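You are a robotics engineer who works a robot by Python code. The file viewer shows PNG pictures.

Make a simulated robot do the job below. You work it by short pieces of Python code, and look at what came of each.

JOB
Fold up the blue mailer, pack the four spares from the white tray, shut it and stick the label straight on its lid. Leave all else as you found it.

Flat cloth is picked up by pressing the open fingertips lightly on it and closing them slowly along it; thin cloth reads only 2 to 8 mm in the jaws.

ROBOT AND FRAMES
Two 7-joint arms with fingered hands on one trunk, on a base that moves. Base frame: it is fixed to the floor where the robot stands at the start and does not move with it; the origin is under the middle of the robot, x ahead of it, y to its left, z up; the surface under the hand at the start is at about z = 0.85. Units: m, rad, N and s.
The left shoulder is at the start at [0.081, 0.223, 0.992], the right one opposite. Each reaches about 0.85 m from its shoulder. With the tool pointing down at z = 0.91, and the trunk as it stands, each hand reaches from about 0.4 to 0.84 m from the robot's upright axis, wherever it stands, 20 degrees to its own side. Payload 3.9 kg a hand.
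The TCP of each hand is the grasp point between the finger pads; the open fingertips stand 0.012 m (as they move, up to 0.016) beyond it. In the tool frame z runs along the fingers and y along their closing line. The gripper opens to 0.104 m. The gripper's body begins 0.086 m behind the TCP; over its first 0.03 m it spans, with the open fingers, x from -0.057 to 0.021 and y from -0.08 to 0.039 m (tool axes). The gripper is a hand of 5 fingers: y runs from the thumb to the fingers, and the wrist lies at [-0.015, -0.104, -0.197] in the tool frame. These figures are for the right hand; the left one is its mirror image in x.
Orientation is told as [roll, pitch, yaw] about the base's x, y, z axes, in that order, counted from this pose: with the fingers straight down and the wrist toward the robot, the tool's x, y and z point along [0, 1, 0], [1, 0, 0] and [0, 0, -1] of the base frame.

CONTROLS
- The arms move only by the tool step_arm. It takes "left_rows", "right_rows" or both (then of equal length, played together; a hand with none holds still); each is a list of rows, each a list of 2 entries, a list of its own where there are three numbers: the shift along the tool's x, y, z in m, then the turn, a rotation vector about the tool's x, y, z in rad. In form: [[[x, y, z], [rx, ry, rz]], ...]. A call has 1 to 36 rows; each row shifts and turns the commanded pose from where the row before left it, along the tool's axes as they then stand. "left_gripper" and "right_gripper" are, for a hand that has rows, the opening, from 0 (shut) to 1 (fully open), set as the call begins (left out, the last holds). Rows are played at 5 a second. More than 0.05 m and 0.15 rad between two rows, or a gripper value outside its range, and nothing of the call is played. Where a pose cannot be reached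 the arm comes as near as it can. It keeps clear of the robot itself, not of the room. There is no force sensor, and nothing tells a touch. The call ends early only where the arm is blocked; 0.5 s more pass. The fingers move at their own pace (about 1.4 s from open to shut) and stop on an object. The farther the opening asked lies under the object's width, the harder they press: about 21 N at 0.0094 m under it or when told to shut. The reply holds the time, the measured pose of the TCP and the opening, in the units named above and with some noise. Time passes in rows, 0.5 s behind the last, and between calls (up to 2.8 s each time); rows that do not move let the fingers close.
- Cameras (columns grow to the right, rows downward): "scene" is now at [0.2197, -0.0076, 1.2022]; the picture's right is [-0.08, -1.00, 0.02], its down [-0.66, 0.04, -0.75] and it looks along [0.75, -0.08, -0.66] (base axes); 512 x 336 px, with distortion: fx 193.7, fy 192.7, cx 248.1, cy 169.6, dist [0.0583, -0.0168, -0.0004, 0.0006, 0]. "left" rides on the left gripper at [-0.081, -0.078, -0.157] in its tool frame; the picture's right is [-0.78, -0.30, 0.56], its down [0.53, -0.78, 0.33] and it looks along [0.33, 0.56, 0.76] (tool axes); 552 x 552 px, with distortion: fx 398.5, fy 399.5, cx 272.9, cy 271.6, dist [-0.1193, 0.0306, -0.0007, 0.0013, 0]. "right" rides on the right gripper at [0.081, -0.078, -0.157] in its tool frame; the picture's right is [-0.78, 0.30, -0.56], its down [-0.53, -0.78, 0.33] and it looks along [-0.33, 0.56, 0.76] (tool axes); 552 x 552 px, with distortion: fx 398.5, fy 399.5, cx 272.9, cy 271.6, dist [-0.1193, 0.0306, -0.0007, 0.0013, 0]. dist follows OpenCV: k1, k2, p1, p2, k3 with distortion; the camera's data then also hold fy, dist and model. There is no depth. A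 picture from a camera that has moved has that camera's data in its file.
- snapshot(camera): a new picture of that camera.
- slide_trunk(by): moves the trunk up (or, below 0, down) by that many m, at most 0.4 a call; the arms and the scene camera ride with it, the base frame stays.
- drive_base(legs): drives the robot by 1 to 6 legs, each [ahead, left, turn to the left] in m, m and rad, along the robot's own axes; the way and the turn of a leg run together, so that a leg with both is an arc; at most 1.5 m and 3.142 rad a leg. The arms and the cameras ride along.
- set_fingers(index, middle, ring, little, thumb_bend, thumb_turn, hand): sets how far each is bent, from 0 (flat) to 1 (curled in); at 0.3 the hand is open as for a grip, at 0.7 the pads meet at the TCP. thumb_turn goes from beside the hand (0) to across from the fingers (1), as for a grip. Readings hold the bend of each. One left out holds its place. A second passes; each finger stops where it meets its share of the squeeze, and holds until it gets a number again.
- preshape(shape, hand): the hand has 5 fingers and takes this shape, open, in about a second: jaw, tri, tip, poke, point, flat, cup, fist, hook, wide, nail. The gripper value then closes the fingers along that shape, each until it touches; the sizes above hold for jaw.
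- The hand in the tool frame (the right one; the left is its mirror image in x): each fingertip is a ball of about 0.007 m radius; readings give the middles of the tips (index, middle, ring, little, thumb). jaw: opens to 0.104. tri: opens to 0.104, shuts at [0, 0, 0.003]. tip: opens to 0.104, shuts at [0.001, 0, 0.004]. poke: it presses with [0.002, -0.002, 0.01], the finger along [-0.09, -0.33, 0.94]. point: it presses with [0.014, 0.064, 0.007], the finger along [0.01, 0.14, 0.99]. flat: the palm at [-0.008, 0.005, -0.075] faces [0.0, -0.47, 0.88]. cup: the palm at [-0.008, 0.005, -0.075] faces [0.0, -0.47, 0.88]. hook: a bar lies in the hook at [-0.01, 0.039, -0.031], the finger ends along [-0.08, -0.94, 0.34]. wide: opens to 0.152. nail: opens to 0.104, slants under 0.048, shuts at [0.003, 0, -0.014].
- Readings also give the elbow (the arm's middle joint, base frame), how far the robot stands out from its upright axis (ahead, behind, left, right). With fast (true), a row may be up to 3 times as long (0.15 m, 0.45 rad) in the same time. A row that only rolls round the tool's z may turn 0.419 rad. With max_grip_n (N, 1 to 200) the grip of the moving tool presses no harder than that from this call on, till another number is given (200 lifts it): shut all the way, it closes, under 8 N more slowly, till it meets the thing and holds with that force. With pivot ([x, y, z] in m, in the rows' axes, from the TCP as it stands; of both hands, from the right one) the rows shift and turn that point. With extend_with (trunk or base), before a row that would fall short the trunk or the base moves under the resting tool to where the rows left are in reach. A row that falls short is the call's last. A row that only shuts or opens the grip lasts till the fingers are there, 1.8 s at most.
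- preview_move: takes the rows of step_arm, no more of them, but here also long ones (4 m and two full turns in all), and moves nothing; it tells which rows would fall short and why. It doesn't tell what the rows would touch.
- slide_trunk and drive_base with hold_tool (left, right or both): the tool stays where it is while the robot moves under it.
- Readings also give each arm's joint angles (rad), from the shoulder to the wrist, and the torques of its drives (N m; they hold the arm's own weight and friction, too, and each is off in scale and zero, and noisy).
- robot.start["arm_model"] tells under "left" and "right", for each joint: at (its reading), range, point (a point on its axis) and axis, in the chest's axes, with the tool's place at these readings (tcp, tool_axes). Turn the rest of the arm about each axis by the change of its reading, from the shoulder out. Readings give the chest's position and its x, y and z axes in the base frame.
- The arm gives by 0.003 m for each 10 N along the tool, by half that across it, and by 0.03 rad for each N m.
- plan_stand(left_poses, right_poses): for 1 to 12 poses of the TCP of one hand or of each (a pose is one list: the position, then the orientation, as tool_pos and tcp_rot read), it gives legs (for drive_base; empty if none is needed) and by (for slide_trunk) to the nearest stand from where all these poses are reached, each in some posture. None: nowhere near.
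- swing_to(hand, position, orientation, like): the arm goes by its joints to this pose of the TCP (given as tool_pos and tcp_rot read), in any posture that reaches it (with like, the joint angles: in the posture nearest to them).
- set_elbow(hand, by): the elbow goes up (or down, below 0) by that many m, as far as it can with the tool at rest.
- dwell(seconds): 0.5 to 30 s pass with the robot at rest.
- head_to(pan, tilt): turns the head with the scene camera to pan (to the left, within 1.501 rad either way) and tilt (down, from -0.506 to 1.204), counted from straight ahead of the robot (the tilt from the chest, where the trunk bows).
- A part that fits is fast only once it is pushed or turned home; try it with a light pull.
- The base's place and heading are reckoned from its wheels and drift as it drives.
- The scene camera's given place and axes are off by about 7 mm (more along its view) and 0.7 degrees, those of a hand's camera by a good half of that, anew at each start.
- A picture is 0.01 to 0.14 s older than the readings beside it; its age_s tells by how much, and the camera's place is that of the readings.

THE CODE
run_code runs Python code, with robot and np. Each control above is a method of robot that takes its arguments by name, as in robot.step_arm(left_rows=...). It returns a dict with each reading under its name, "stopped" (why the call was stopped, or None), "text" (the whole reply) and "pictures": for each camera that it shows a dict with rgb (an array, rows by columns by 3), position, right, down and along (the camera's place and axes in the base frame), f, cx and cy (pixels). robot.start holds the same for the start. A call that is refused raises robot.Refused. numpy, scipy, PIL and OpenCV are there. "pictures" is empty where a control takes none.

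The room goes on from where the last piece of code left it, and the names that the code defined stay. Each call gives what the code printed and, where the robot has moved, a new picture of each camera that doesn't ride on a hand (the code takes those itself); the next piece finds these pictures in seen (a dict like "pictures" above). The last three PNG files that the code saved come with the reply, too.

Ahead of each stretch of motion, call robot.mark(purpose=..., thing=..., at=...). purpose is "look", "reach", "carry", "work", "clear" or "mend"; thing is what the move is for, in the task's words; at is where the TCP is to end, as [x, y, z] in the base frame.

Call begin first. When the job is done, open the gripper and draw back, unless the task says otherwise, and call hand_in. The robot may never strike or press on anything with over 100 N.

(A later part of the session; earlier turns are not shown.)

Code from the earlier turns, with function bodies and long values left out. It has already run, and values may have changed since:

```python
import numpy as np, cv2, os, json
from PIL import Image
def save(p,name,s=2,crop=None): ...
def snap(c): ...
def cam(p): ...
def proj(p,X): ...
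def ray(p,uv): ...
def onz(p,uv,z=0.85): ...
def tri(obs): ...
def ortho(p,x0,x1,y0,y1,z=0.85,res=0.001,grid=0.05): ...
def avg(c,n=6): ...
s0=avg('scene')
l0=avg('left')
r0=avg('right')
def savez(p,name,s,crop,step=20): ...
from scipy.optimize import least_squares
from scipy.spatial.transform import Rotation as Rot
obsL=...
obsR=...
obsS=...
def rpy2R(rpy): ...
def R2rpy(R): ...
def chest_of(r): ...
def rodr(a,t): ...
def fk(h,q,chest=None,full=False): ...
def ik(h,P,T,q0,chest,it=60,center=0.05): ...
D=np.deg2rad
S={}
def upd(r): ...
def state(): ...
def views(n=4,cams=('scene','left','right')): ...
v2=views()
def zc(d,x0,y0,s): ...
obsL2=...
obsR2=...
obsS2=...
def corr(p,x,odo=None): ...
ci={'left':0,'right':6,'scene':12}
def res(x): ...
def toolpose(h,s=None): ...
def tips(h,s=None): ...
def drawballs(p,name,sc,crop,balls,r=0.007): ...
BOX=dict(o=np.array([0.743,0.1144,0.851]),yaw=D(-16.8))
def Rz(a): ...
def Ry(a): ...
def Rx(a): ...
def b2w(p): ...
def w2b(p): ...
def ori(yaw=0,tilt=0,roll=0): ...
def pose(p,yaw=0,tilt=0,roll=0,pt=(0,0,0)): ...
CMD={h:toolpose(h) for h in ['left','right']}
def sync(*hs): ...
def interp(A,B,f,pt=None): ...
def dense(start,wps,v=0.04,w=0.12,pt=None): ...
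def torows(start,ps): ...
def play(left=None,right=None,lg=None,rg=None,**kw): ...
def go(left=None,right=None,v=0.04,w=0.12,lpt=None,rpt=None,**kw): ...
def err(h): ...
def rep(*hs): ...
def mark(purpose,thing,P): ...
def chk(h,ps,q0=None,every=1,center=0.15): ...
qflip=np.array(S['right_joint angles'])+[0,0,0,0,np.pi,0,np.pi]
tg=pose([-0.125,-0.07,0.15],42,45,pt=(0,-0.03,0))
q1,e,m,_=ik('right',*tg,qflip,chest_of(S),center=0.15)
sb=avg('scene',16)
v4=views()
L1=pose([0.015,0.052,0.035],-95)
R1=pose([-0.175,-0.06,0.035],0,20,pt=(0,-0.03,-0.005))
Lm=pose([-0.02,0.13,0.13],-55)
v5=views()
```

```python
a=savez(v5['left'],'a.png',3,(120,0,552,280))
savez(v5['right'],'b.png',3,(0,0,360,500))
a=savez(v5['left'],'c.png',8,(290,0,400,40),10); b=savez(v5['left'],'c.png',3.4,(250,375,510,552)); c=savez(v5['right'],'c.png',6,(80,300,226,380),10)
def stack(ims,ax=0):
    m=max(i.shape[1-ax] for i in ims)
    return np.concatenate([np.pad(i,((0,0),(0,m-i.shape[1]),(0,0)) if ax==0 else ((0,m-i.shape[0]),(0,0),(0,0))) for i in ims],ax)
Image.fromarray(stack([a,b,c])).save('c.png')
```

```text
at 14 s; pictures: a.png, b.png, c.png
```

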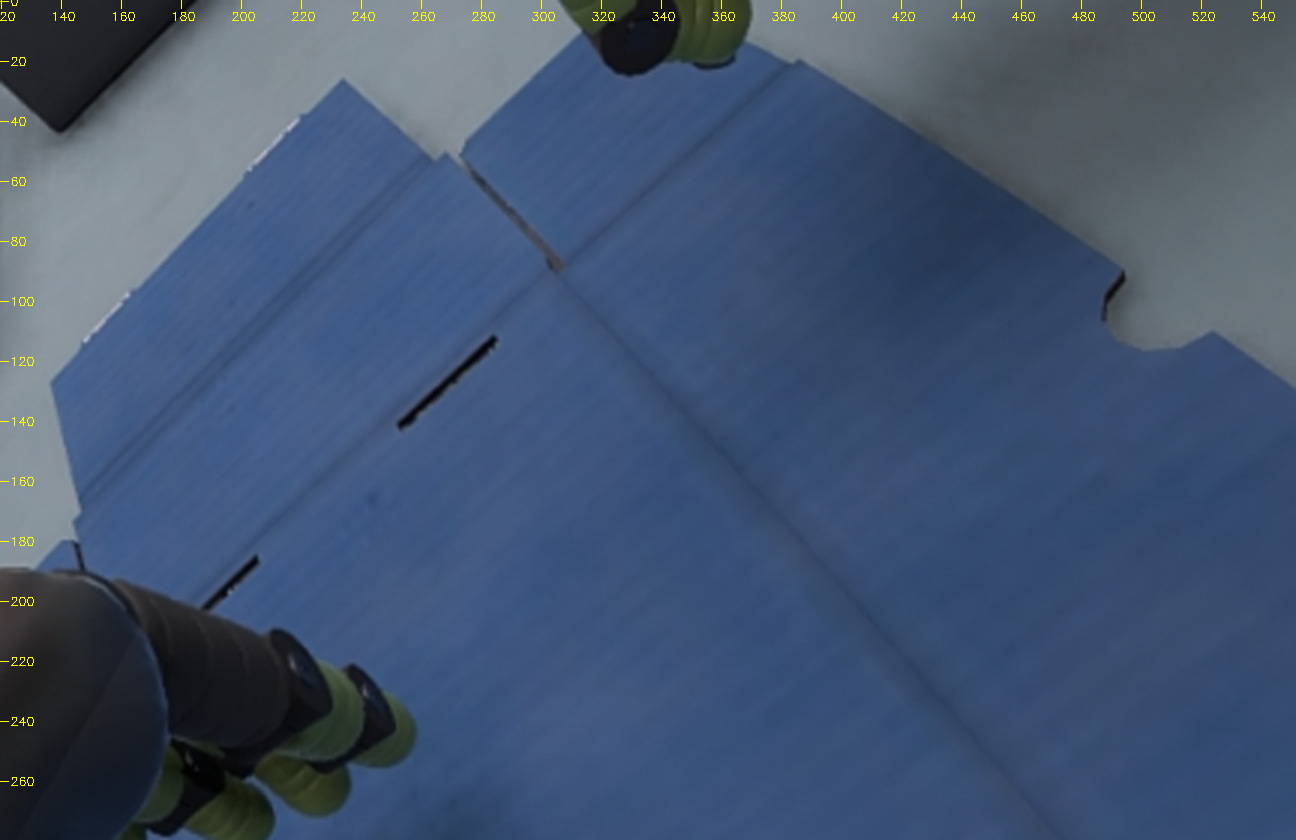

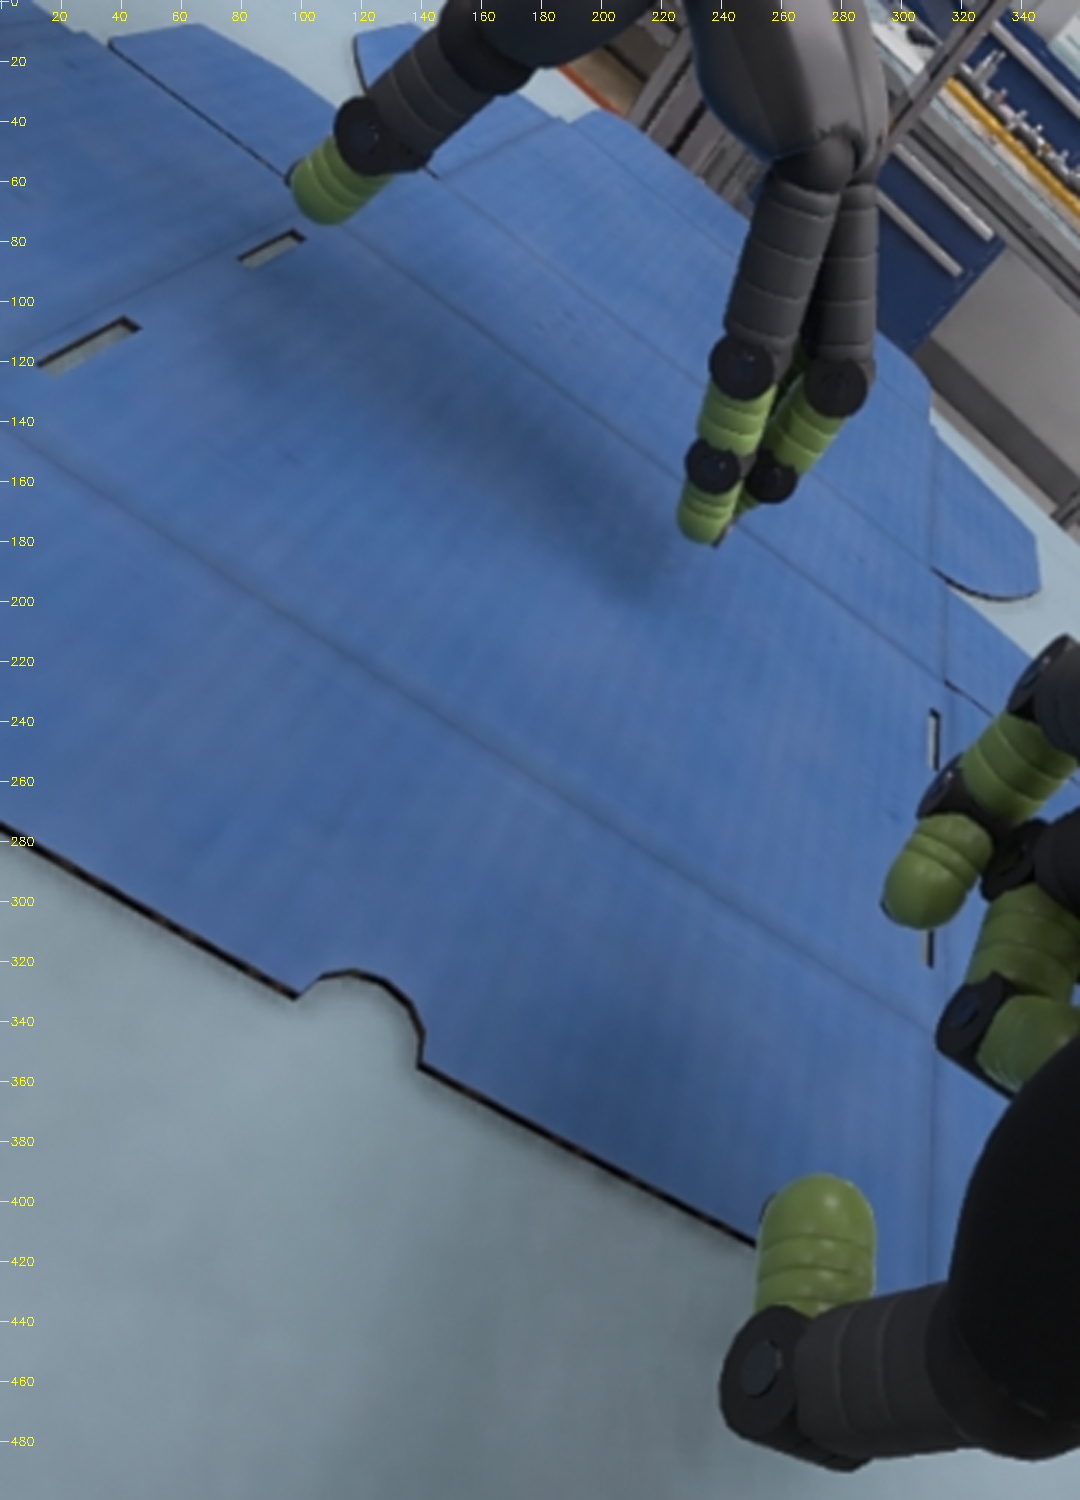

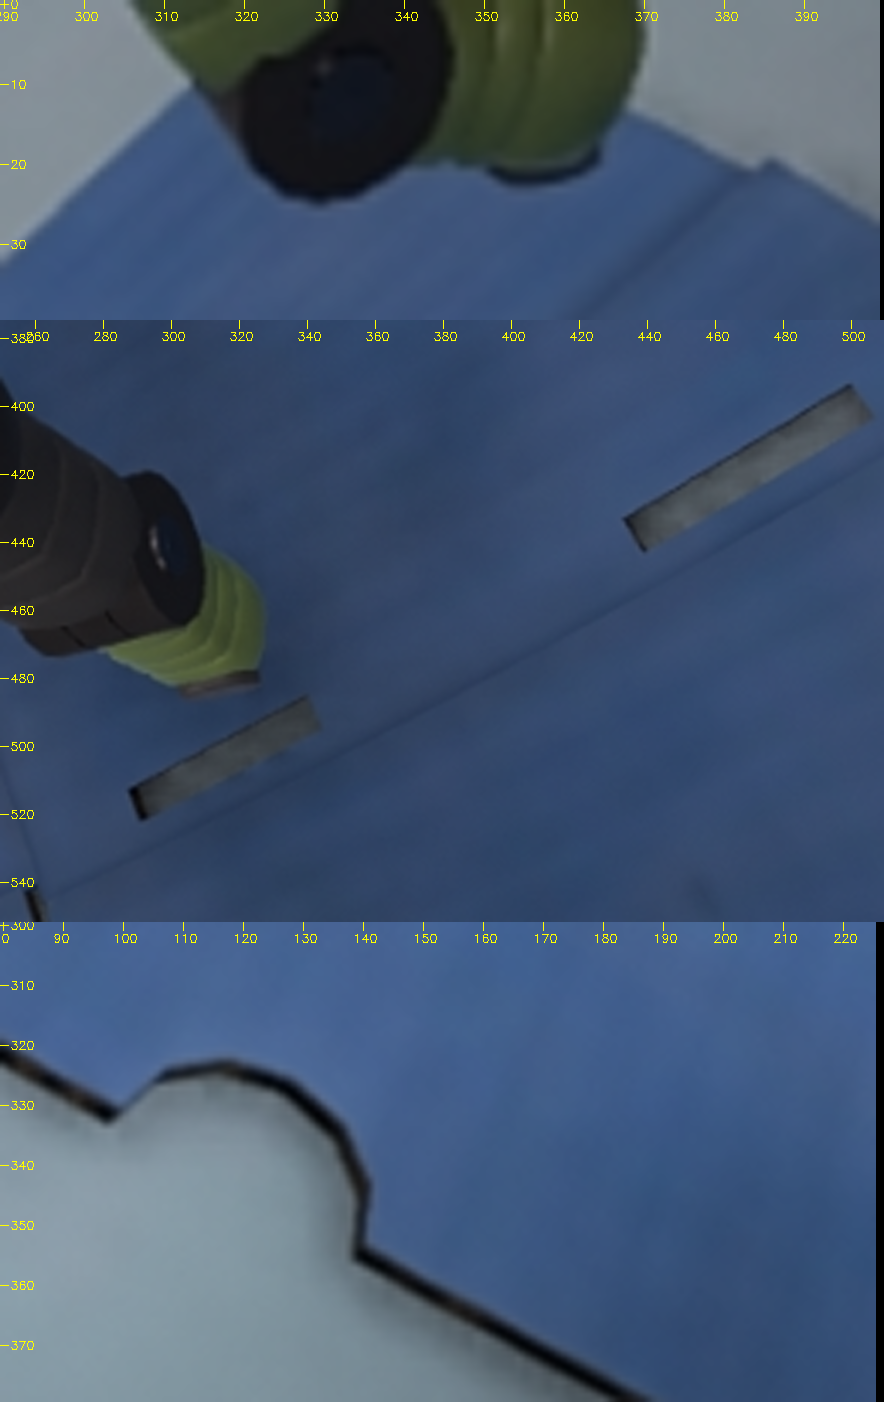

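```python
obsL5=zc(dict(iFR=(343,78),iBR=(50,382),oFR=(446,151),oBR=(73,522),fTR=(799,59),nR=(1125,270),nL=(1214,330),sRFof=(495,335),sRFob=(397,425)),120,0,3)
obsL5.update(zc(dict(sLFif=(851,64),sLFof=(874,98),sLFob=(645,232),sLFib=(624,198),sLBif=(306,376),sLBof=(321,409),sLBob=(141,500),sLBib=(128,469)),250,375,3.4))
obsR5=zc(dict(sLFob=(124,316),sLFib=(142,326),sLFof=(36,364),sLFif=(53,376),sLBob=(294,229),sLBib=(307,238),sLBof=(236,257),sLBif=(248,267),nL=(297,994),nR=(419,1064),eBL0=(108,40),dR2=(1035,535),dR1=(1042,589),hR=(931,568),bBR=(946,681)),0,0,3)
obsL2.update(zc(dict(sLBob=(472,602),sLBib=(483,596),sLBof=(523,665),sLBif=(534,657),sLFob=(609,775),sLFib=(621,768),sLFof=(670,853),sLFif=(682,846)),300,0,3))
obsR2.update(zc(dict(sRFob=(260,924),sRFof=(219,1003)),0,30,2.5))
obsR.update(zc(dict(sRFob=(404,641),sRFof=(285,730)),0,80,4))
obsS5=zc(dict(iFL=(156,642),iBL=(235,499),iFR=(907,585),iBR=(854,464),eFL1=(250,712),eFR1=(826,662),bFL=(383,633),fTL=(362,725),nL=(529,711),dR2=(716,352),dR1=(724,382),eBL1=(351,447)),80,80,4)
sets=[('left',l0,obsL,1,0.6),('right',r0,obsR,1,0.6),('scene',s0,obsS,1,0.6),('left',v2['left'],obsL2,0,0.6),('right',v2['right'],obsR2,0,0.6),('scene',v2['scene'],obsS2,0,0.7),('left',v5['left'],obsL5,0,0.7),('right',v5['right'],obsR5,0,0.7),('scene',v5['scene'],obsS5,0,0.6)]
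names=sorted({k for s in sets for k in s[2]})
names=[n for n in names if sum(n in s[2] for s in sets)>=2]
X0=np.array([np.mean([onz(s[1],s[2][n],0.852) for s in sets if n in s[2]],0) for n in names])
ns=len(sets)
def res(x):
    X=x[21+6*ns:].reshape(-1,3); out=[]
    for j,(c,p,o,old,sg) in enumerate(sets):
        q=corr(p,x[ci[c]:ci[c]+6]+x[21+6*j:27+6*j],x[18:21] if old else None)
        idx=[i for i,n in enumerate(names) if n in o]
        out.append(((proj(q,X[idx])-np.array([o[names[i]] for i in idx]))/sg).ravel())
    out.append(x[:18]/np.r_[[.003]*3,[.005]*3,[.003]*3,[.005]*3,[.006]*3,[.009]*3]); out.append(x[18:21]/[.01,.01,.01])
    out.append(x[21:21+6*ns]/np.tile([.0005]*3+[.0015]*3,ns))
    zs=X[:,2]; out.append((zs-zs.mean())/0.001)
    return np.concatenate(out)
sol=least_squares(res,np.r_[np.zeros(21+6*ns),X0.ravel()],loss='soft_l1',x_scale=0.003)
x=sol.x; print(np.round(x[:21],4),np.sqrt(np.mean(sol.fun**2)))
X=x[21+6*ns:].reshape(-1,3); G=dict(zip(names,X))
ctr=np.mean([G[n] for n in ['oFL','oFR','oBL','oBR','iFL','iFR','iBL','iBR']],0); d=G['iFL']+G['iBL']-G['iFR']-G['iBR']; yaw=np.arctan2(-d[0],d[1]); print(ctr,np.rad2deg(yaw))
print({n:np.round(Rot.from_rotvec([0,0,-yaw]).apply(G[n]-ctr)*1000,1).tolist() for n in names})
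MC={c:x[ci[c]:ci[c]+6].copy() for c in ci}
for c in ['left','right']:
    q=corr(v5[c],MC[c]); print(c,np.round(proj(q,tips('left')[[0,4]]),1).tolist(),np.round(proj(q,tips('right')[[0,4]]),1).tolist())
```

```text
[ 0.0032  0.0011 -0.0012  0.0047 -0.0098 -0.0038 -0.0012 -0.0027 -0.0046
  0.001   0.0038  0.0022 -0.0026  0.0037 -0.0145  0.0033 -0.0124 -0.0004
  0.0013  0.008  -0.0058] 0.4742500442507243
[0.74173976 0.11719154 0.8523163 ] -16.845328452224553
{'bBL': [80.9, 120.6, 0.6], 'bBR': [81.3, -121.1, 0.3], 'bFL': [-81.4, 121.2, 0.6], 'bFR': [-81.0, -121.1, -0.1], 'dL1': [222.7, 178.0, 0.2], 'dL2': [279.6, 178.3, 0.3], 'dR1': [222.9, -178.5, 0.0], 'dR2': [280.1, -178.2, 0.0], 'eBL0': [86.1, 195.1, 0.2], 'eBL1': [136.5, 195.1, 0.4], 'eBL2': [148.9, 169.5, 0.3], 'eBR0': [85.5, -195.0, 0.4], 'eBR1': [136.7, -195.2, 0.1], 'eBR2': [149.1, -169.9, 0.5], 'eFL1': [-136.3, 195.2, -0.2], 'eFL2': [-149.3, 169.7, 0.1], 'eFR0': [-85.7, -194.9, -0.6], 'eFR1': [-136.9, -194.9, 0.2], 'eFR2': [-149.2, -170.4, 0.3], 'fTL': [-153.9, 120.3, 0.0], 'fTR': [-154.2, -121.3, -0.1], 'hL': [156.5, 112.6, 0.2], 'hR': [157.4, -113.3, -0.2], 'iBL': [73.1, 279.1, -0.1], 'iBR': [73.2, -278.9, 0.1], 'iFL': [-73.4, 278.3, -0.1], 'iFR': [-73.5, -278.5, 0.3], 'nL': [-154.7, 11.1, 0.1], 'nR': [-154.7, -11.4, -0.3], 'oBL': [80.6, 199.8, 0.1], 'oBR': [80.9, -199.7, -0.5], 'oFL': [-80.3, 199.5, 0.1], 'oFR': [-80.7, -199.6, -0.0], 'sLBib': [58.5, 114.9, 0.5], 'sLBif': [25.9, 115.0, 0.5], 'sLBob': [58.7, 119.4, 0.2], 'sLBof': [26.1, 119.5, 0.3], 'sLFib': [-25.3, 115.0, 0.5], 'sLFif': [-58.1, 115.1, 0.3], 'sLFob': [-25.2, 119.6, -0.0], 'sLFof': [-58.0, 119.5, -0.0], 'sRFob': [-25.5, -119.3, -0.1], 'sRFof': [-58.8, -119.6, -0.2], 'tL': [309.5, 113.0, 0.2], 'tR': [309.9, -112.2, 0.2]}
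left [[243.4, 247.6], [305.5, 465.9]] [[353.8, 9.3], [451.0, -34.9]]
right [[233.5, 169.7], [109.0, 63.3]] [[306.8, 291.4], [271.8, 402.3]]
at 14 s; pictures: none, as the robot has not moved
```

```python
BOX['o']=np.array([0.7417,0.1172,0.8508]); BOX['yaw']=D(-16.85)
def C(v,c): return corr(v[c],MC[c])
def intool(v,c,uv,xp,h=None):
    h=h or c; P,T=toolpose(h,v['S']); o,d=ray(C(v,c),uv); o=T.T@(o-P); d=T.T@d[0]; return np.round((o+d*(xp-o[0])/d[0])*1000,1)
print('nail thumb ball',intool(v5,'right',(272.8,408.8),0.001),'IP',intool(v5,'right',(253.5,454.5),0.0115))
print('nail index ball',intool(v5,'right',(305.5,297.2),0.001),'DIP',intool(v5,'right',(312.8,262.8),0.0085),'PIP',intool(v5,'right',(343,226),0.0095))
print('jaw thumb ball',intool(v2,'right',(231,473),0.0),'IP',intool(v2,'right',(241,455),0.0105))
print('left seen from right')
for n,uv,xp in [('thumb',(108.2,62.2),0),('IP',(119.5,44),-0.0105),('MP',(160,17),-0.011),('index',(233.5,172.8),-0.006),('DIP',(237,155),-0.013),('PIP',(246.5,122),-0.014),('MCP',(276,51),-0.014)]:
    print(n,intool(v5,'right',uv,xp,'left'))
a=savez(v5['right'],'a.png',8,(205,130,285,195),10); b=savez(v5['right'],'a.png',8,(85,10,165,80),10); c=savez(v5['right'],'a.png',6,(225,380,330,495),10)
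Image.fromarray(stack([stack([a,b]),c],1)).save('a.png')
```

```text
nail thumb ball [  1.  -33.  -17.8] IP [ 11.5 -55.6 -32.5]
nail index ball [  1.   24.9 -15.6] DIP [  8.5  37.4 -25.3] PIP [  9.5  50.9 -43.9]
jaw thumb ball [  0.  -60.7  -2.2] IP [ 10.5 -56.2 -24.9]
left seen from right
thumb [  0.  -59.8   1.9]
IP [-10.5 -54.4 -18.5]
MP [-11.  -39.4 -50.3]
index [-6.  59.6  5.2]
DIP [-13.   53.4 -10.9]
PIP [-14.   44.5 -34.5]
MCP [-14.   32.  -82.1]
at 14 s; pictures: a.png
```

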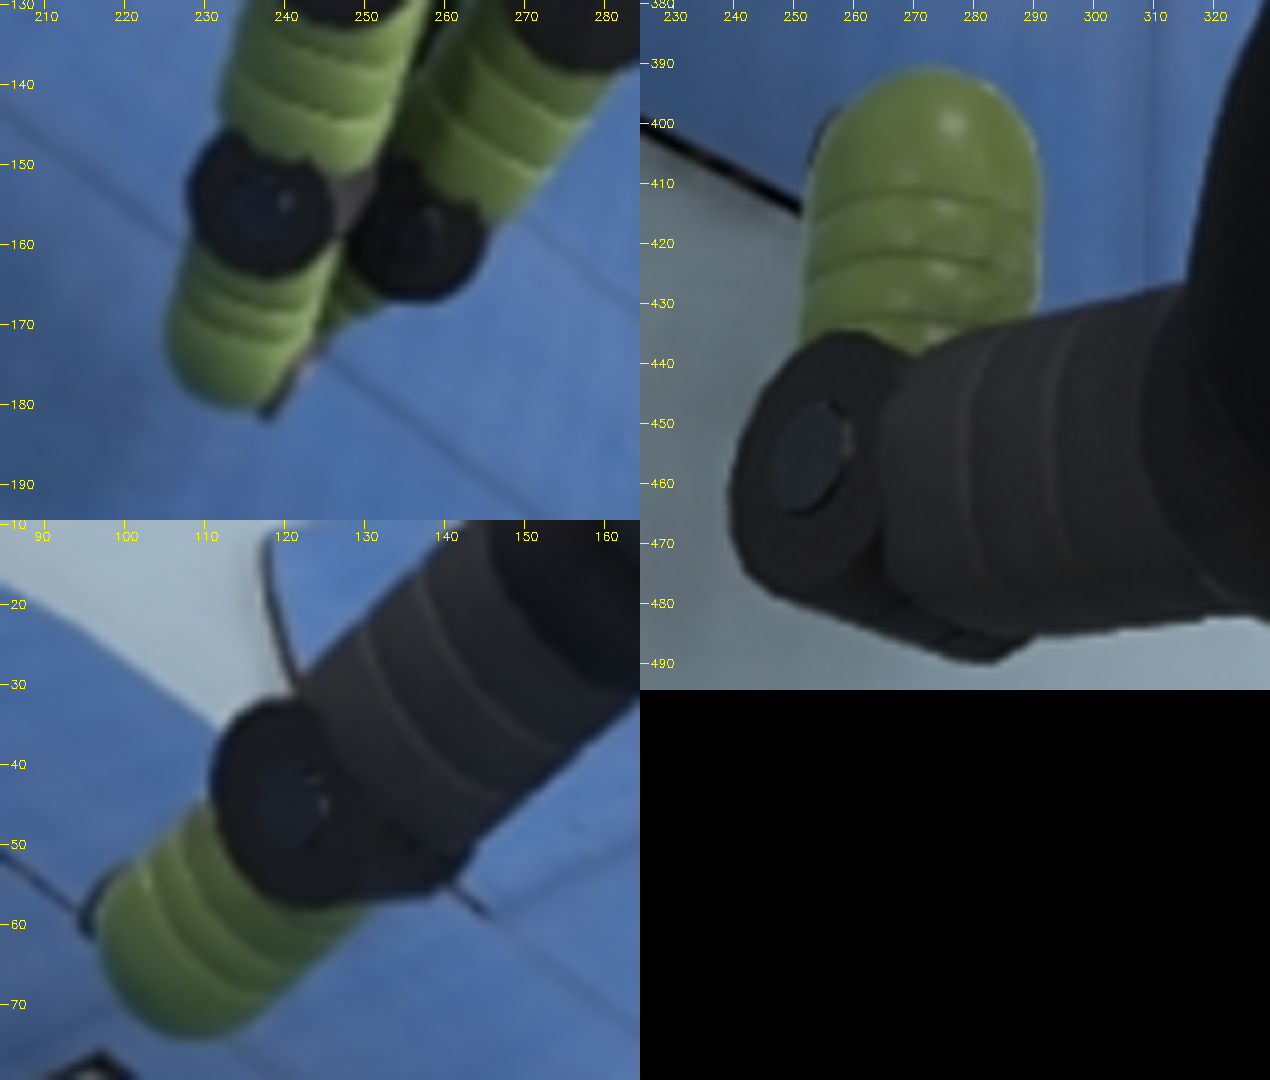

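```python
sync('left','right')
THN=np.array([0.0011,-0.030,-0.0156])
def shift(h,d,base=None):
    P,T=(base or CMD[h])[:2]; return P+Rz(BOX['yaw'])@np.array(d,float),T
def brief(h):
    print(h,'err',*err(h),'tipz',np.round(w2b(tips(h))[:,2]*1000,1),'tq',S[h+'_joint torques'])
mark('reach','base of the blue mailer',pose([0.015,0.05,0.01]))
go([pose([0.015,0.05,0.0155],-95)],[pose([-0.171,-0.06,0.013],0,12,pt=THN)],v=0.012); brief('left'); brief('right')
for i in range(5):
    go([shift('left',[0,0,-0.0015])]); brief('left')
    if err('left')[0][2]>1.6: break
```

```text
left err [-1.6  1.9 -1. ] [-0.1   0.18  0.12] tipz [11.4 10.7 14.7 33.3 12.1] tq [15.08, 0.97, 4.32, 4.54, 0.85, 0.15, 0.12]
right err [-1.8 -1.   0.1] [-0.28  0.25  0.12] tipz [24.1 49.8 56.1 63.3 13.3] tq [12.26, -0.61, 6.07, 1.73, -1.22, 0.14, -0.29]
left err [-1.4  0.2 -1.2] [-0.11  0.07  0.12] tipz [ 9.7  9.  13.1 31.7 10.4] tq [14.87, -0.03, 4.7, 3.87, 0.93, 0.16, 0.02]
left err [-1.3  0.3  0.1] [-0.17  0.07  0.01] tipz [ 9.6  8.9 13.  31.5 10.1] tq [14.58, -0.35, 3.97, 3.24, 0.66, 0.21, 0.0]
left err [-1.2 -0.1  1.4] [-0.18 -0.04  0.01] tipz [ 9.4  8.7 12.8 31.4  9.9] tq [12.68, 0.33, 2.84, 2.74, 0.17, 0.12, 0.0]
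left err [0.4 1.8 4.2] [-0.48 -0.19  0.01] tipz [10.9 11.2 14.5 33.1 10.9] tq [11.95, 0.26, 2.55, 3.01, -0.08, 0.14, 0.05]
at 17 s; pictures: scene
```

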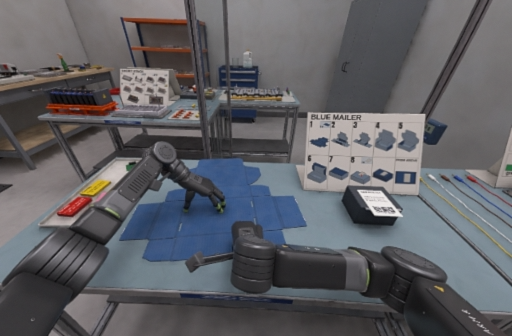

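```python
r=robot.snapshot(camera='right'); print(r.keys())
for c in ['left','right']:
    ps=[snap(c) for _ in range(8)]
    print(np.std([p['position'] for p in ps],0),np.std([p['along'] for p in ps],0))
rep()
v6=views()
save(v6['right'],'b.png',2); save(v6['left'],'c.png',2)
```

```text
dict_keys(['stopped', 'text', 'taken', 'pictures'])
[0. 0. 0.] [1.38777878e-17 0.00000000e+00 0.00000000e+00]
[0.00000000e+00 2.77555756e-17 1.11022302e-16] [0. 0. 0.]
left err [0.4 1.8 4.2] [-0.48 -0.19  0.01] tcp [15.4 51.8 13.7] w 0.1032 bend [0.3, 0.3, 0.3, 0.3, 0.3, 0.97]
   tips [[4.4, -5.7, 10.9], [21.3, -7.6, 11.2], [38.5, -10.8, 14.5], [53.2, -8.5, 33.1], [20.9, 110.6, 10.9]]
   q [1.368, 0.209, -0.801, 0.723, 1.466, -1.576, -1.272] tq [11.95, 0.26, 2.55, 3.01, -0.08, 0.14, 0.05]
right err [-1.9 -0.9  0.5] [-0.45  0.25  0.14] tcp [-140.3  -62.     4.5] w 0.0446 bend [0.62, 0.93, 0.95, 0.96, 0.4, 1.0]
   tips [[-114.7, -61.2, 24.5], [-153.3, -70.5, 50.2], [-158.6, -86.8, 56.5], [-159.8, -99.0, 63.9], [-172.9, -61.0, 13.7]]
   q [1.155, 0.387, -1.309, 2.108, 0.295, -1.773, 1.372] tq [12.26, -0.41, 6.37, 1.14, -1.1, 0.25, -0.28]
at 17 s; pictures: b.png, c.png
```

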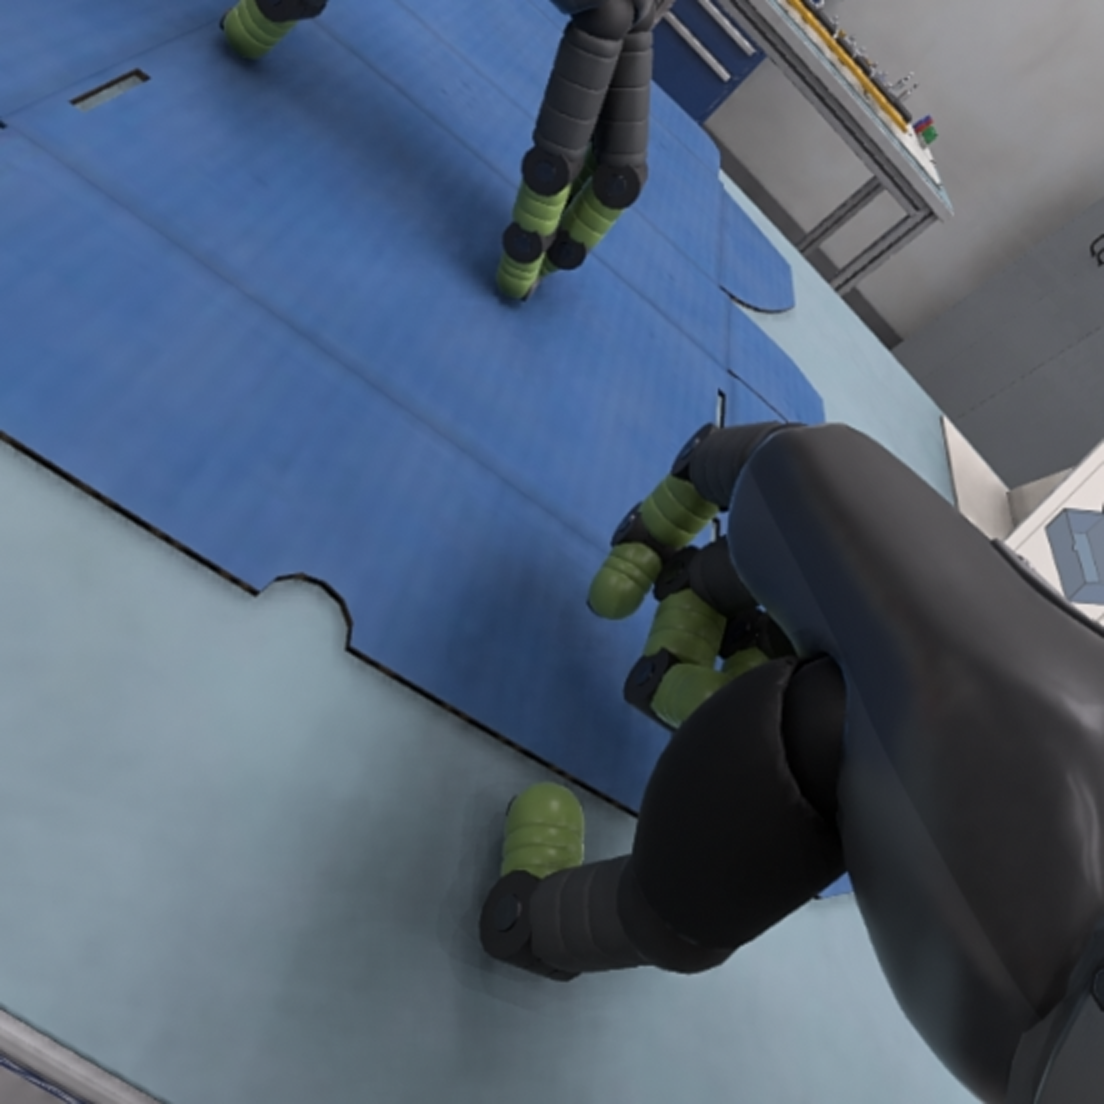

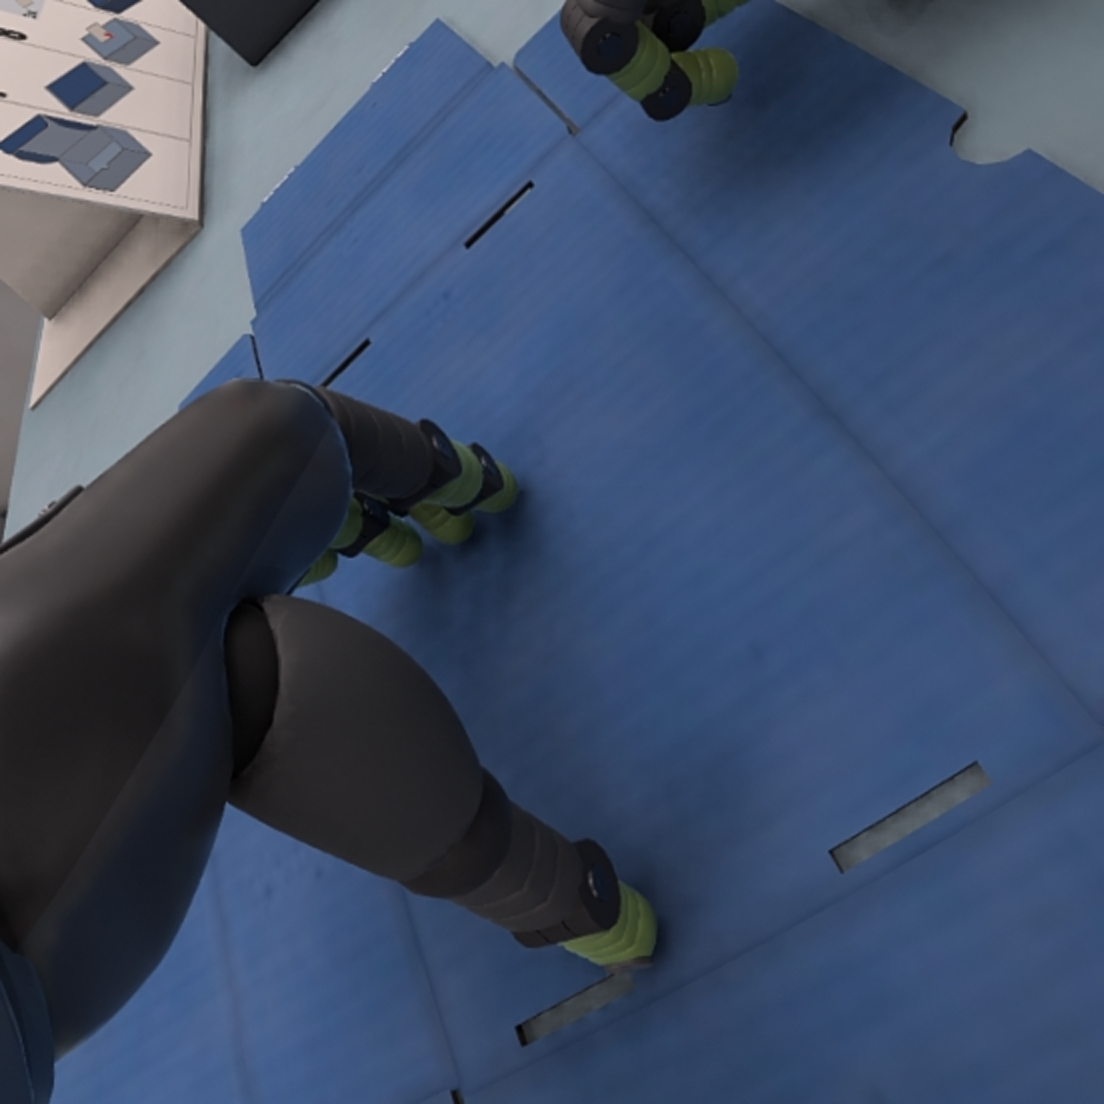

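```python
mark('work','front wall of the blue mailer',pose([-0.153,-0.06,0.0065],0,12,pt=THN))
go(right=[pose([-0.167,-0.06,0.0062],0,12,pt=THN)],v=0.004); brief('right')
pa=snap('right')
go(right=[pose([-0.158,-0.06,0.0062],0,12,pt=THN)],v=0.003); brief('right')
pb=snap('right')
go(right=[pose([-0.153,-0.06,0.0062],0,12,pt=THN)],v=0.0025); brief('right'); brief('left')
pc=snap('right')
Image.fromarray(stack([savez(p,'a.png',4,(100,280,360,480))[::1] for p in (pa,pb,pc)])[::2,::2]).save('a.png')
save(snap('left'),'c.png',2); save(pc,'b.png',2)
```

```text
right err [-1.9 -0.9  0.7] [-0.45  0.25  0.14] tipz [17.9 43.6 49.9 57.3  7.1] tq [11.56, -0.27, 5.69, 0.44, -0.94, 0.23, -0.44]
right err [-1.8  0.3  1.2] [-0.39  0.43  0.15] tipz [18.4 44.1 50.5 57.8  7. ] tq [12.37, 0.22, 6.43, 0.29, -1.22, 0.22, -0.38]
right err [-3.9  0.4  3.3] [-0.34  0.37  0.34] tipz [20.5 46.2 52.5 59.8  8.7] tq [13.09, 1.17, 7.12, -1.14, -1.84, 0.28, -0.36]
left err [-0.1  1.8  4.1] [-0.59 -0.12  0.07] tipz [11.  10.  14.5 33.1 10.7] tq [12.62, -0.88, 2.34, 3.03, 0.0, 0.0, 0.14]
at 20 s; pictures: scene, a.png, c.png, b.png
```

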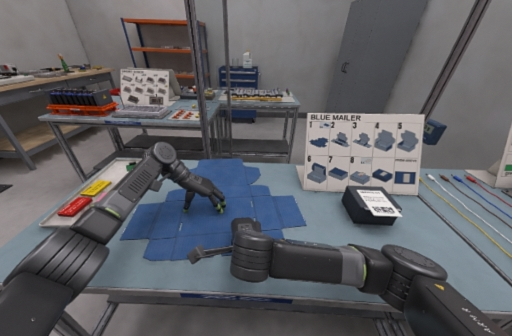

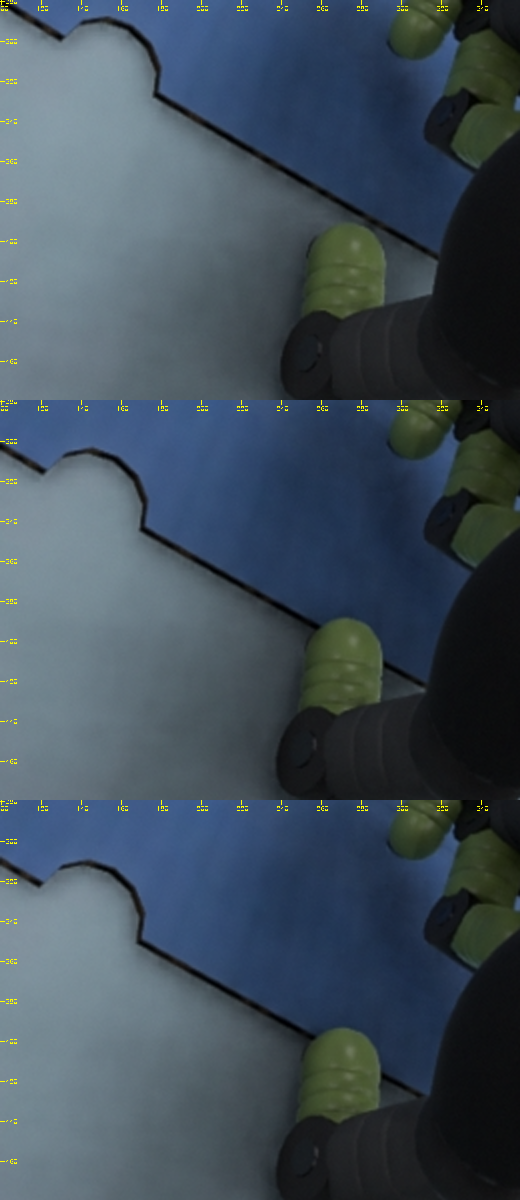

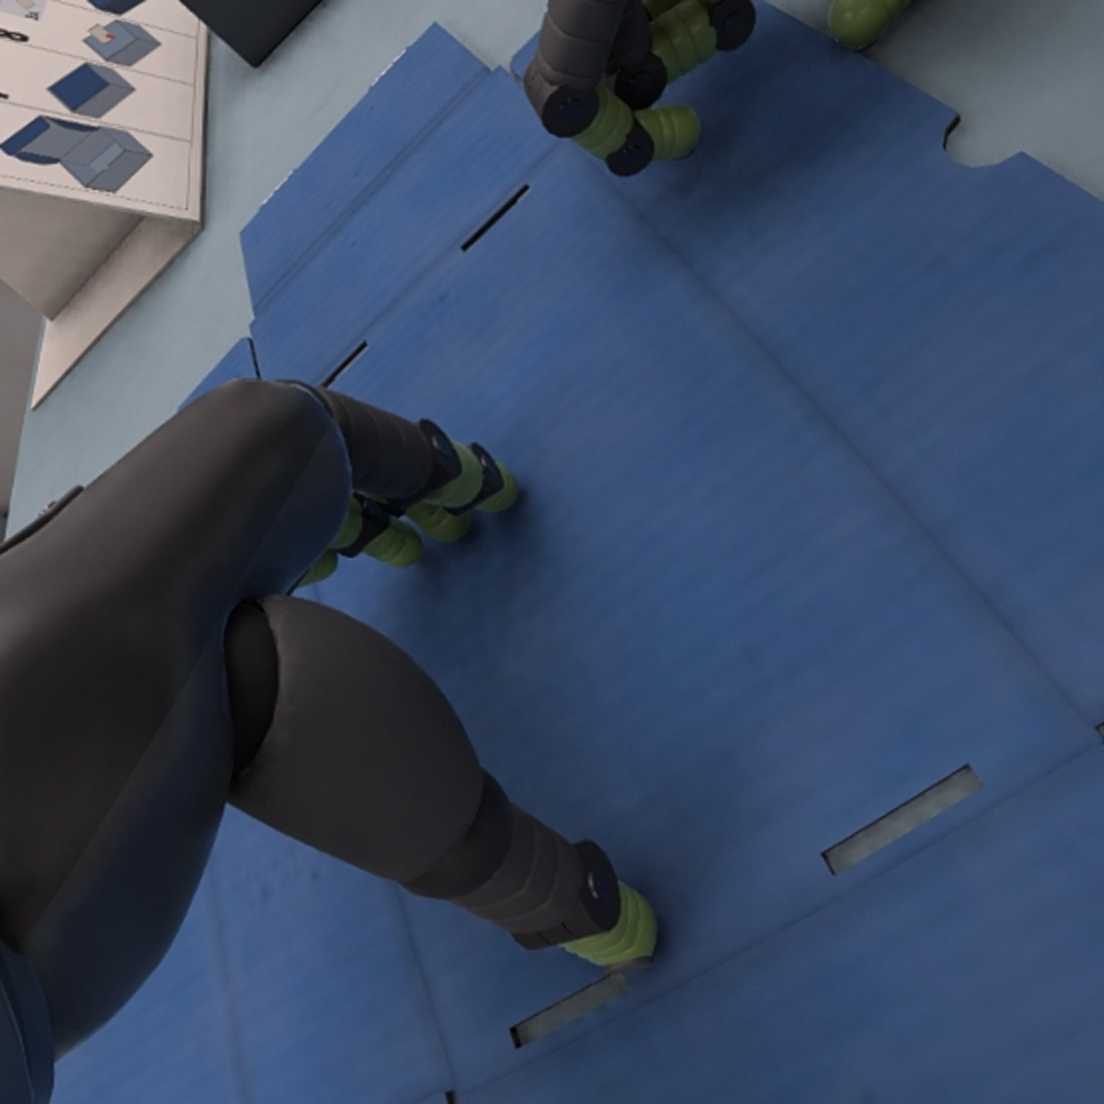

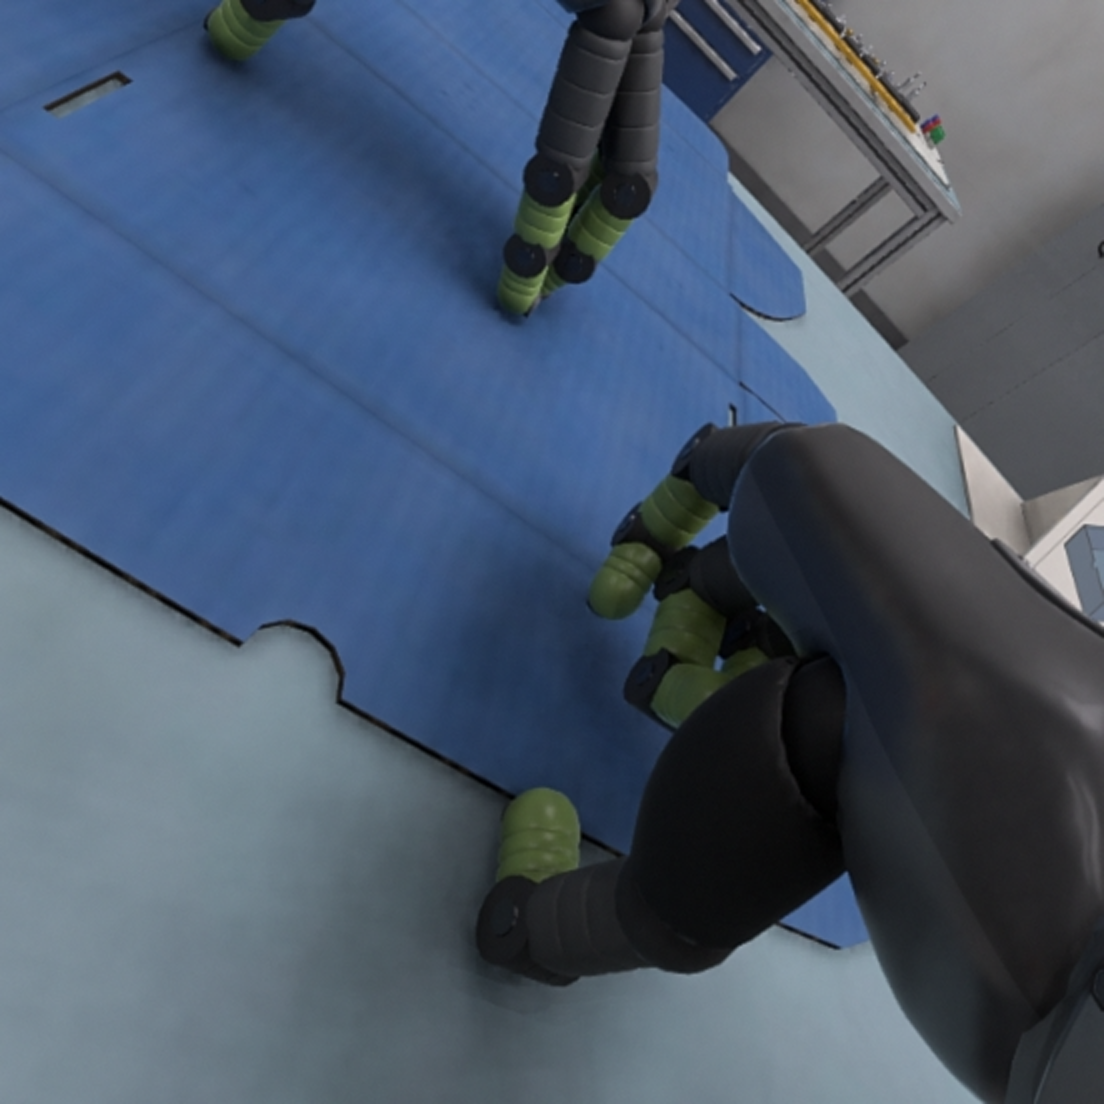

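```python
v7=views()
a=savez(v7['left'],'a.png',12,(390,0,490,50),10); b=savez(v7['right'],'a.png',8,(220,370,370,450),10)
Image.fromarray(stack([a,b])).save('a.png'); rep('right'); print(S['right_fingertips'])
```

```text
right err [-3.9  0.4  3.3] [-0.34  0.37  0.34] tcp [-124.3  -60.7    0.5] w 0.0454 bend [0.62, 0.93, 0.95, 0.96, 0.39, 1.0]
   tips [[-98.6, -59.9, 20.5], [-137.1, -69.4, 46.2], [-142.4, -85.6, 52.5], [-143.5, -97.9, 59.8], [-156.9, -59.8, 8.7]]
   q [1.168, 0.389, -1.314, 2.044, 0.311, -1.71, 1.358] tq [13.09, 1.17, 7.12, -1.14, -1.84, 0.28, -0.36]
[[0.0006, 0.0292, -0.0144], [-0.0088, -0.0034, -0.0473], [-0.0251, -0.0074, -0.0545], [-0.0374, -0.0071, -0.0618], [0.0011, -0.0302, -0.0146]]
at 20 s; pictures: a.png
```

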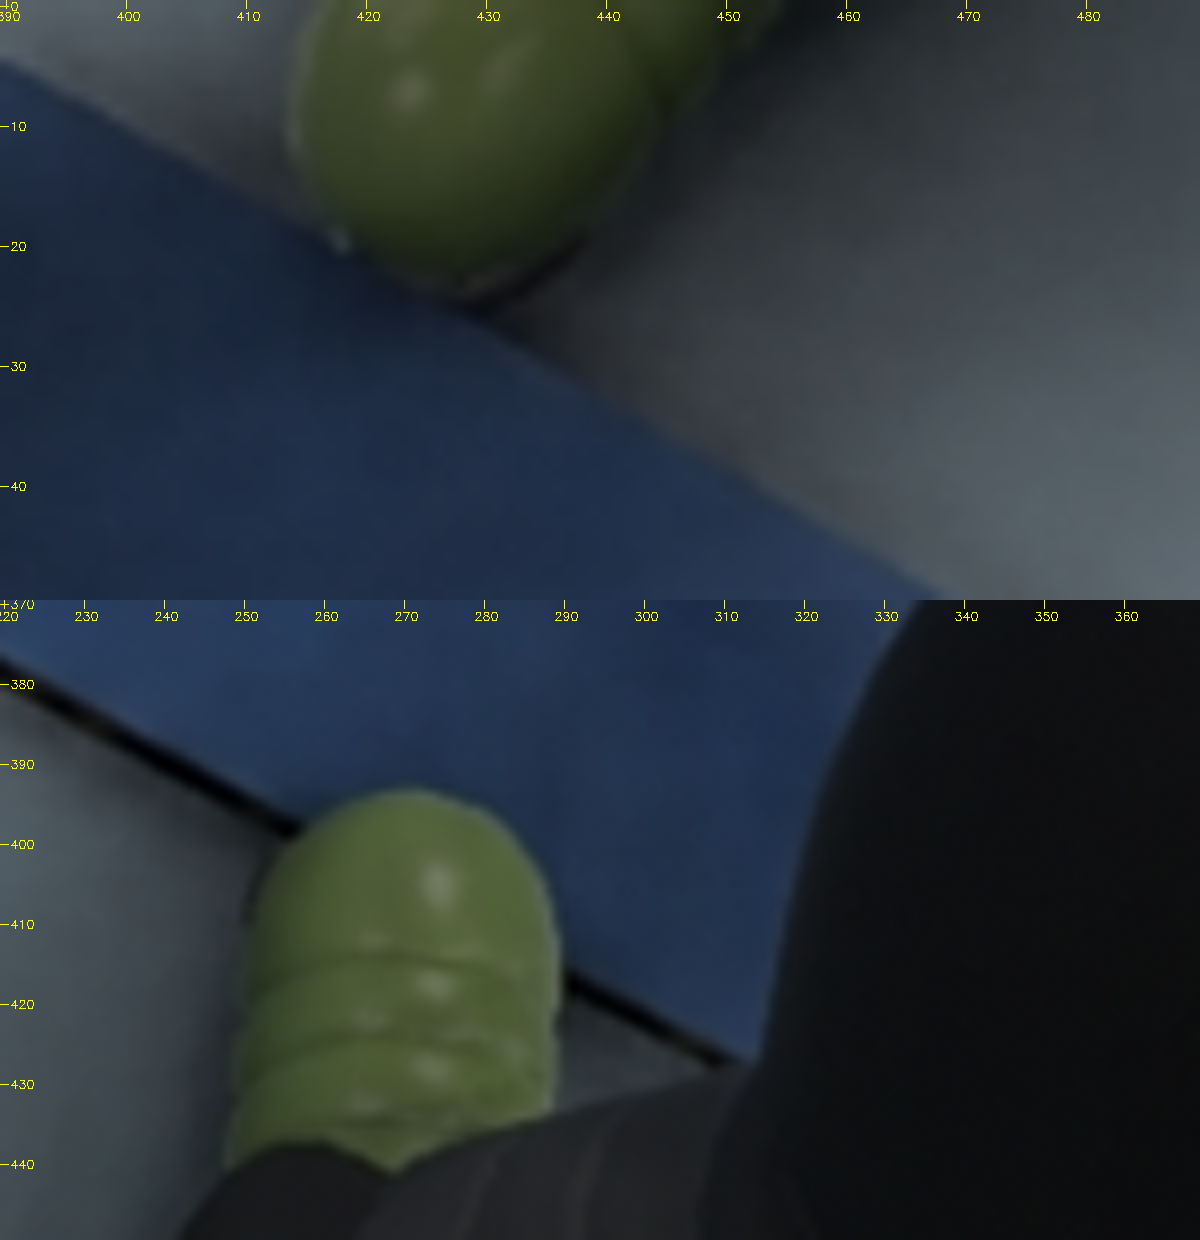

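```python
go(right=[pose([-0.1515,-0.06,0.017],0,12,pt=THN)],v=0.003); brief('right'); print(S['right_fingertips'][4])
v8=views()
a=savez(v8['left'],'a.png',3,(250,0,552,150),20); b=savez(v8['right'],'a.png',2.5,(0,200,370,480),20)
Image.fromarray(stack([a,b])).save('a.png')
```

```text
right err [ 0.8 -1.5 -0.1] [-0.45  0.08  0.02] tipz [28.  53.5 59.9 67.2 18.2] tq [13.29, -1.19, 7.21, 0.76, -1.08, 0.27, -0.53]
[0.0014, -0.028, -0.0164]
at 21 s; pictures: scene, a.png
```

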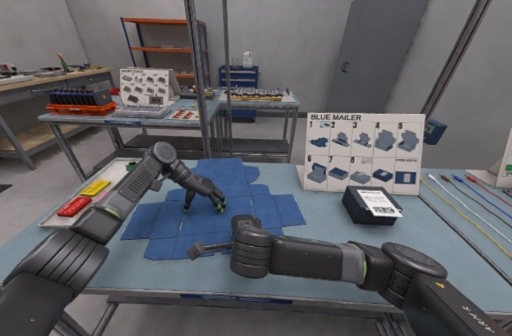

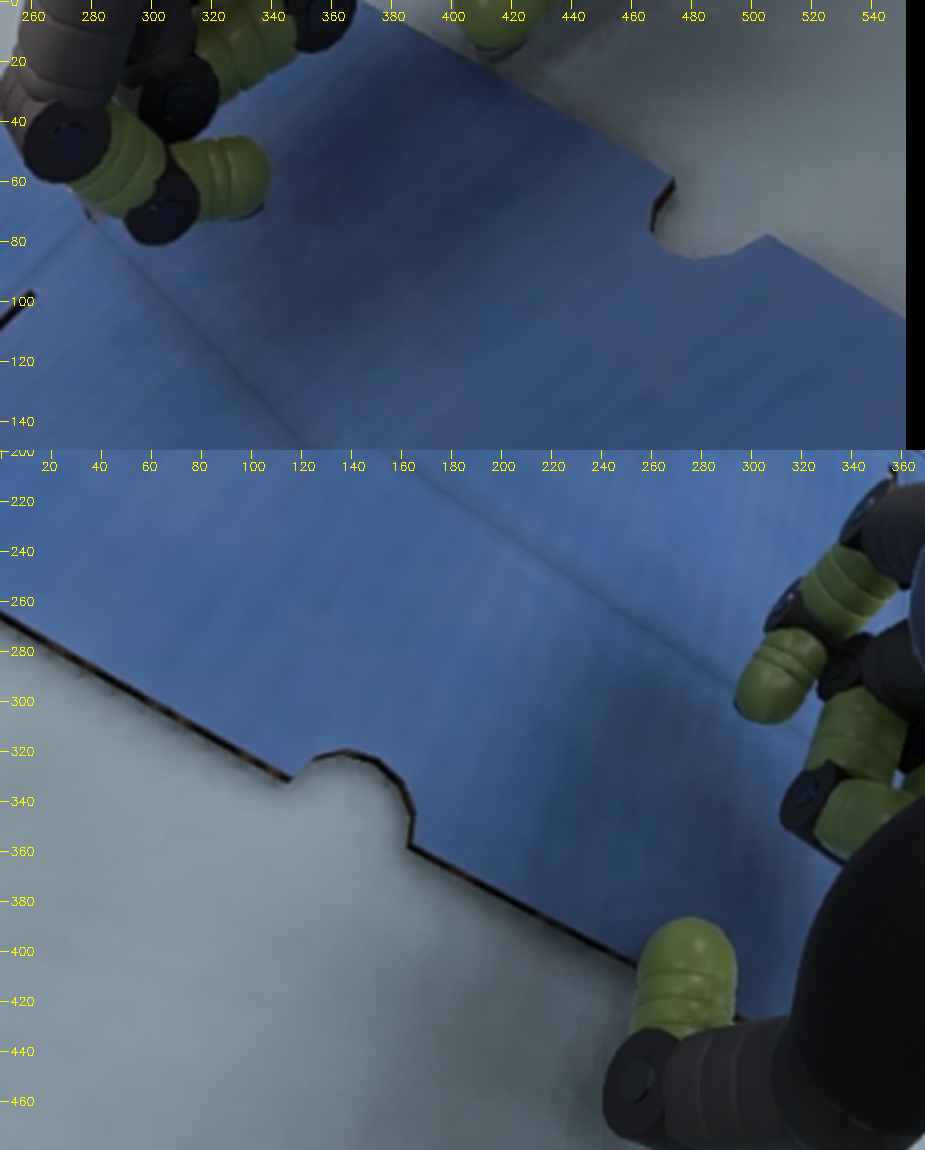

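```python
THN=np.array(S['right_fingertips'][4])
mark('mend','front wall of the blue mailer',pose([-0.160,-0.06,0.005],0,2,pt=THN))
go([shift('left',[0,0,-0.002])],[pose([-0.164,-0.06,0.016],0,6,pt=THN),pose([-0.163,-0.06,0.010],0,2,pt=THN)],v=0.008); brief('left'); brief('right'); print(S['right_fingertips'][4])
for z in [0.008,0.0065,0.005]:
    go(right=[pose([-0.163,-0.06,z],0,2,pt=THN)]); brief('right'); print(S['right_fingertips'][4],S['right_fingertips'][0])
v9=views()
a=savez(v9['left'],'a.png',3,(250,0,552,150),20); b=savez(v9['right'],'a.png',2.5,(0,200,370,480),20)
Image.fromarray(stack([a,b])).save('a.png')
```

```text
left err [ 1.1 -1.9  4.4] [-0.78 -0.34  0.13] tipz [ 9.4  9.1 13.1 31.7  8.8] tq [11.59, 2.61, 1.17, 2.72, -0.83, -0.46, -0.02]
right err [-0.7 -0.6  1.7] [0.06 0.11 0.12] tipz [11.7 43.5 50.5 57.8 10.5] tq [12.97, -0.64, 6.36, 1.21, -0.98, 0.04, -0.35]
[0.001, -0.0285, -0.0151]
right err [-0.3 -0.   1.9] [-0.06 -0.06  0.06] tipz [ 9.9 41.7 48.7 56.   8.6] tq [11.85, -0.33, 6.05, 0.67, -0.84, 0.15, -0.35]
[0.001, -0.0285, -0.0151] [0.0006, 0.0292, -0.0144]
right err [-0.  -0.   3.1] [ 0.11 -0.29  0.12] tipz [10.3 41.3 48.3 55.6  8.2] tq [9.76, -0.09, 4.78, 1.1, -0.36, 0.11, -0.34]
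[0.001, -0.0285, -0.0151] [0.0007, 0.0292, -0.0149]
right err [ 1.  -0.1  4.8] [ 0.23 -0.52  0.07] tipz [ 9.9 41.5 48.4 55.7  8.2] tq [9.71, -0.12, 3.3, 0.33, 0.07, -0.12, -0.42]
[0.001, -0.0285, -0.0151] [0.0009, 0.0286, -0.0143]
at 24 s; pictures: scene, a.png
```

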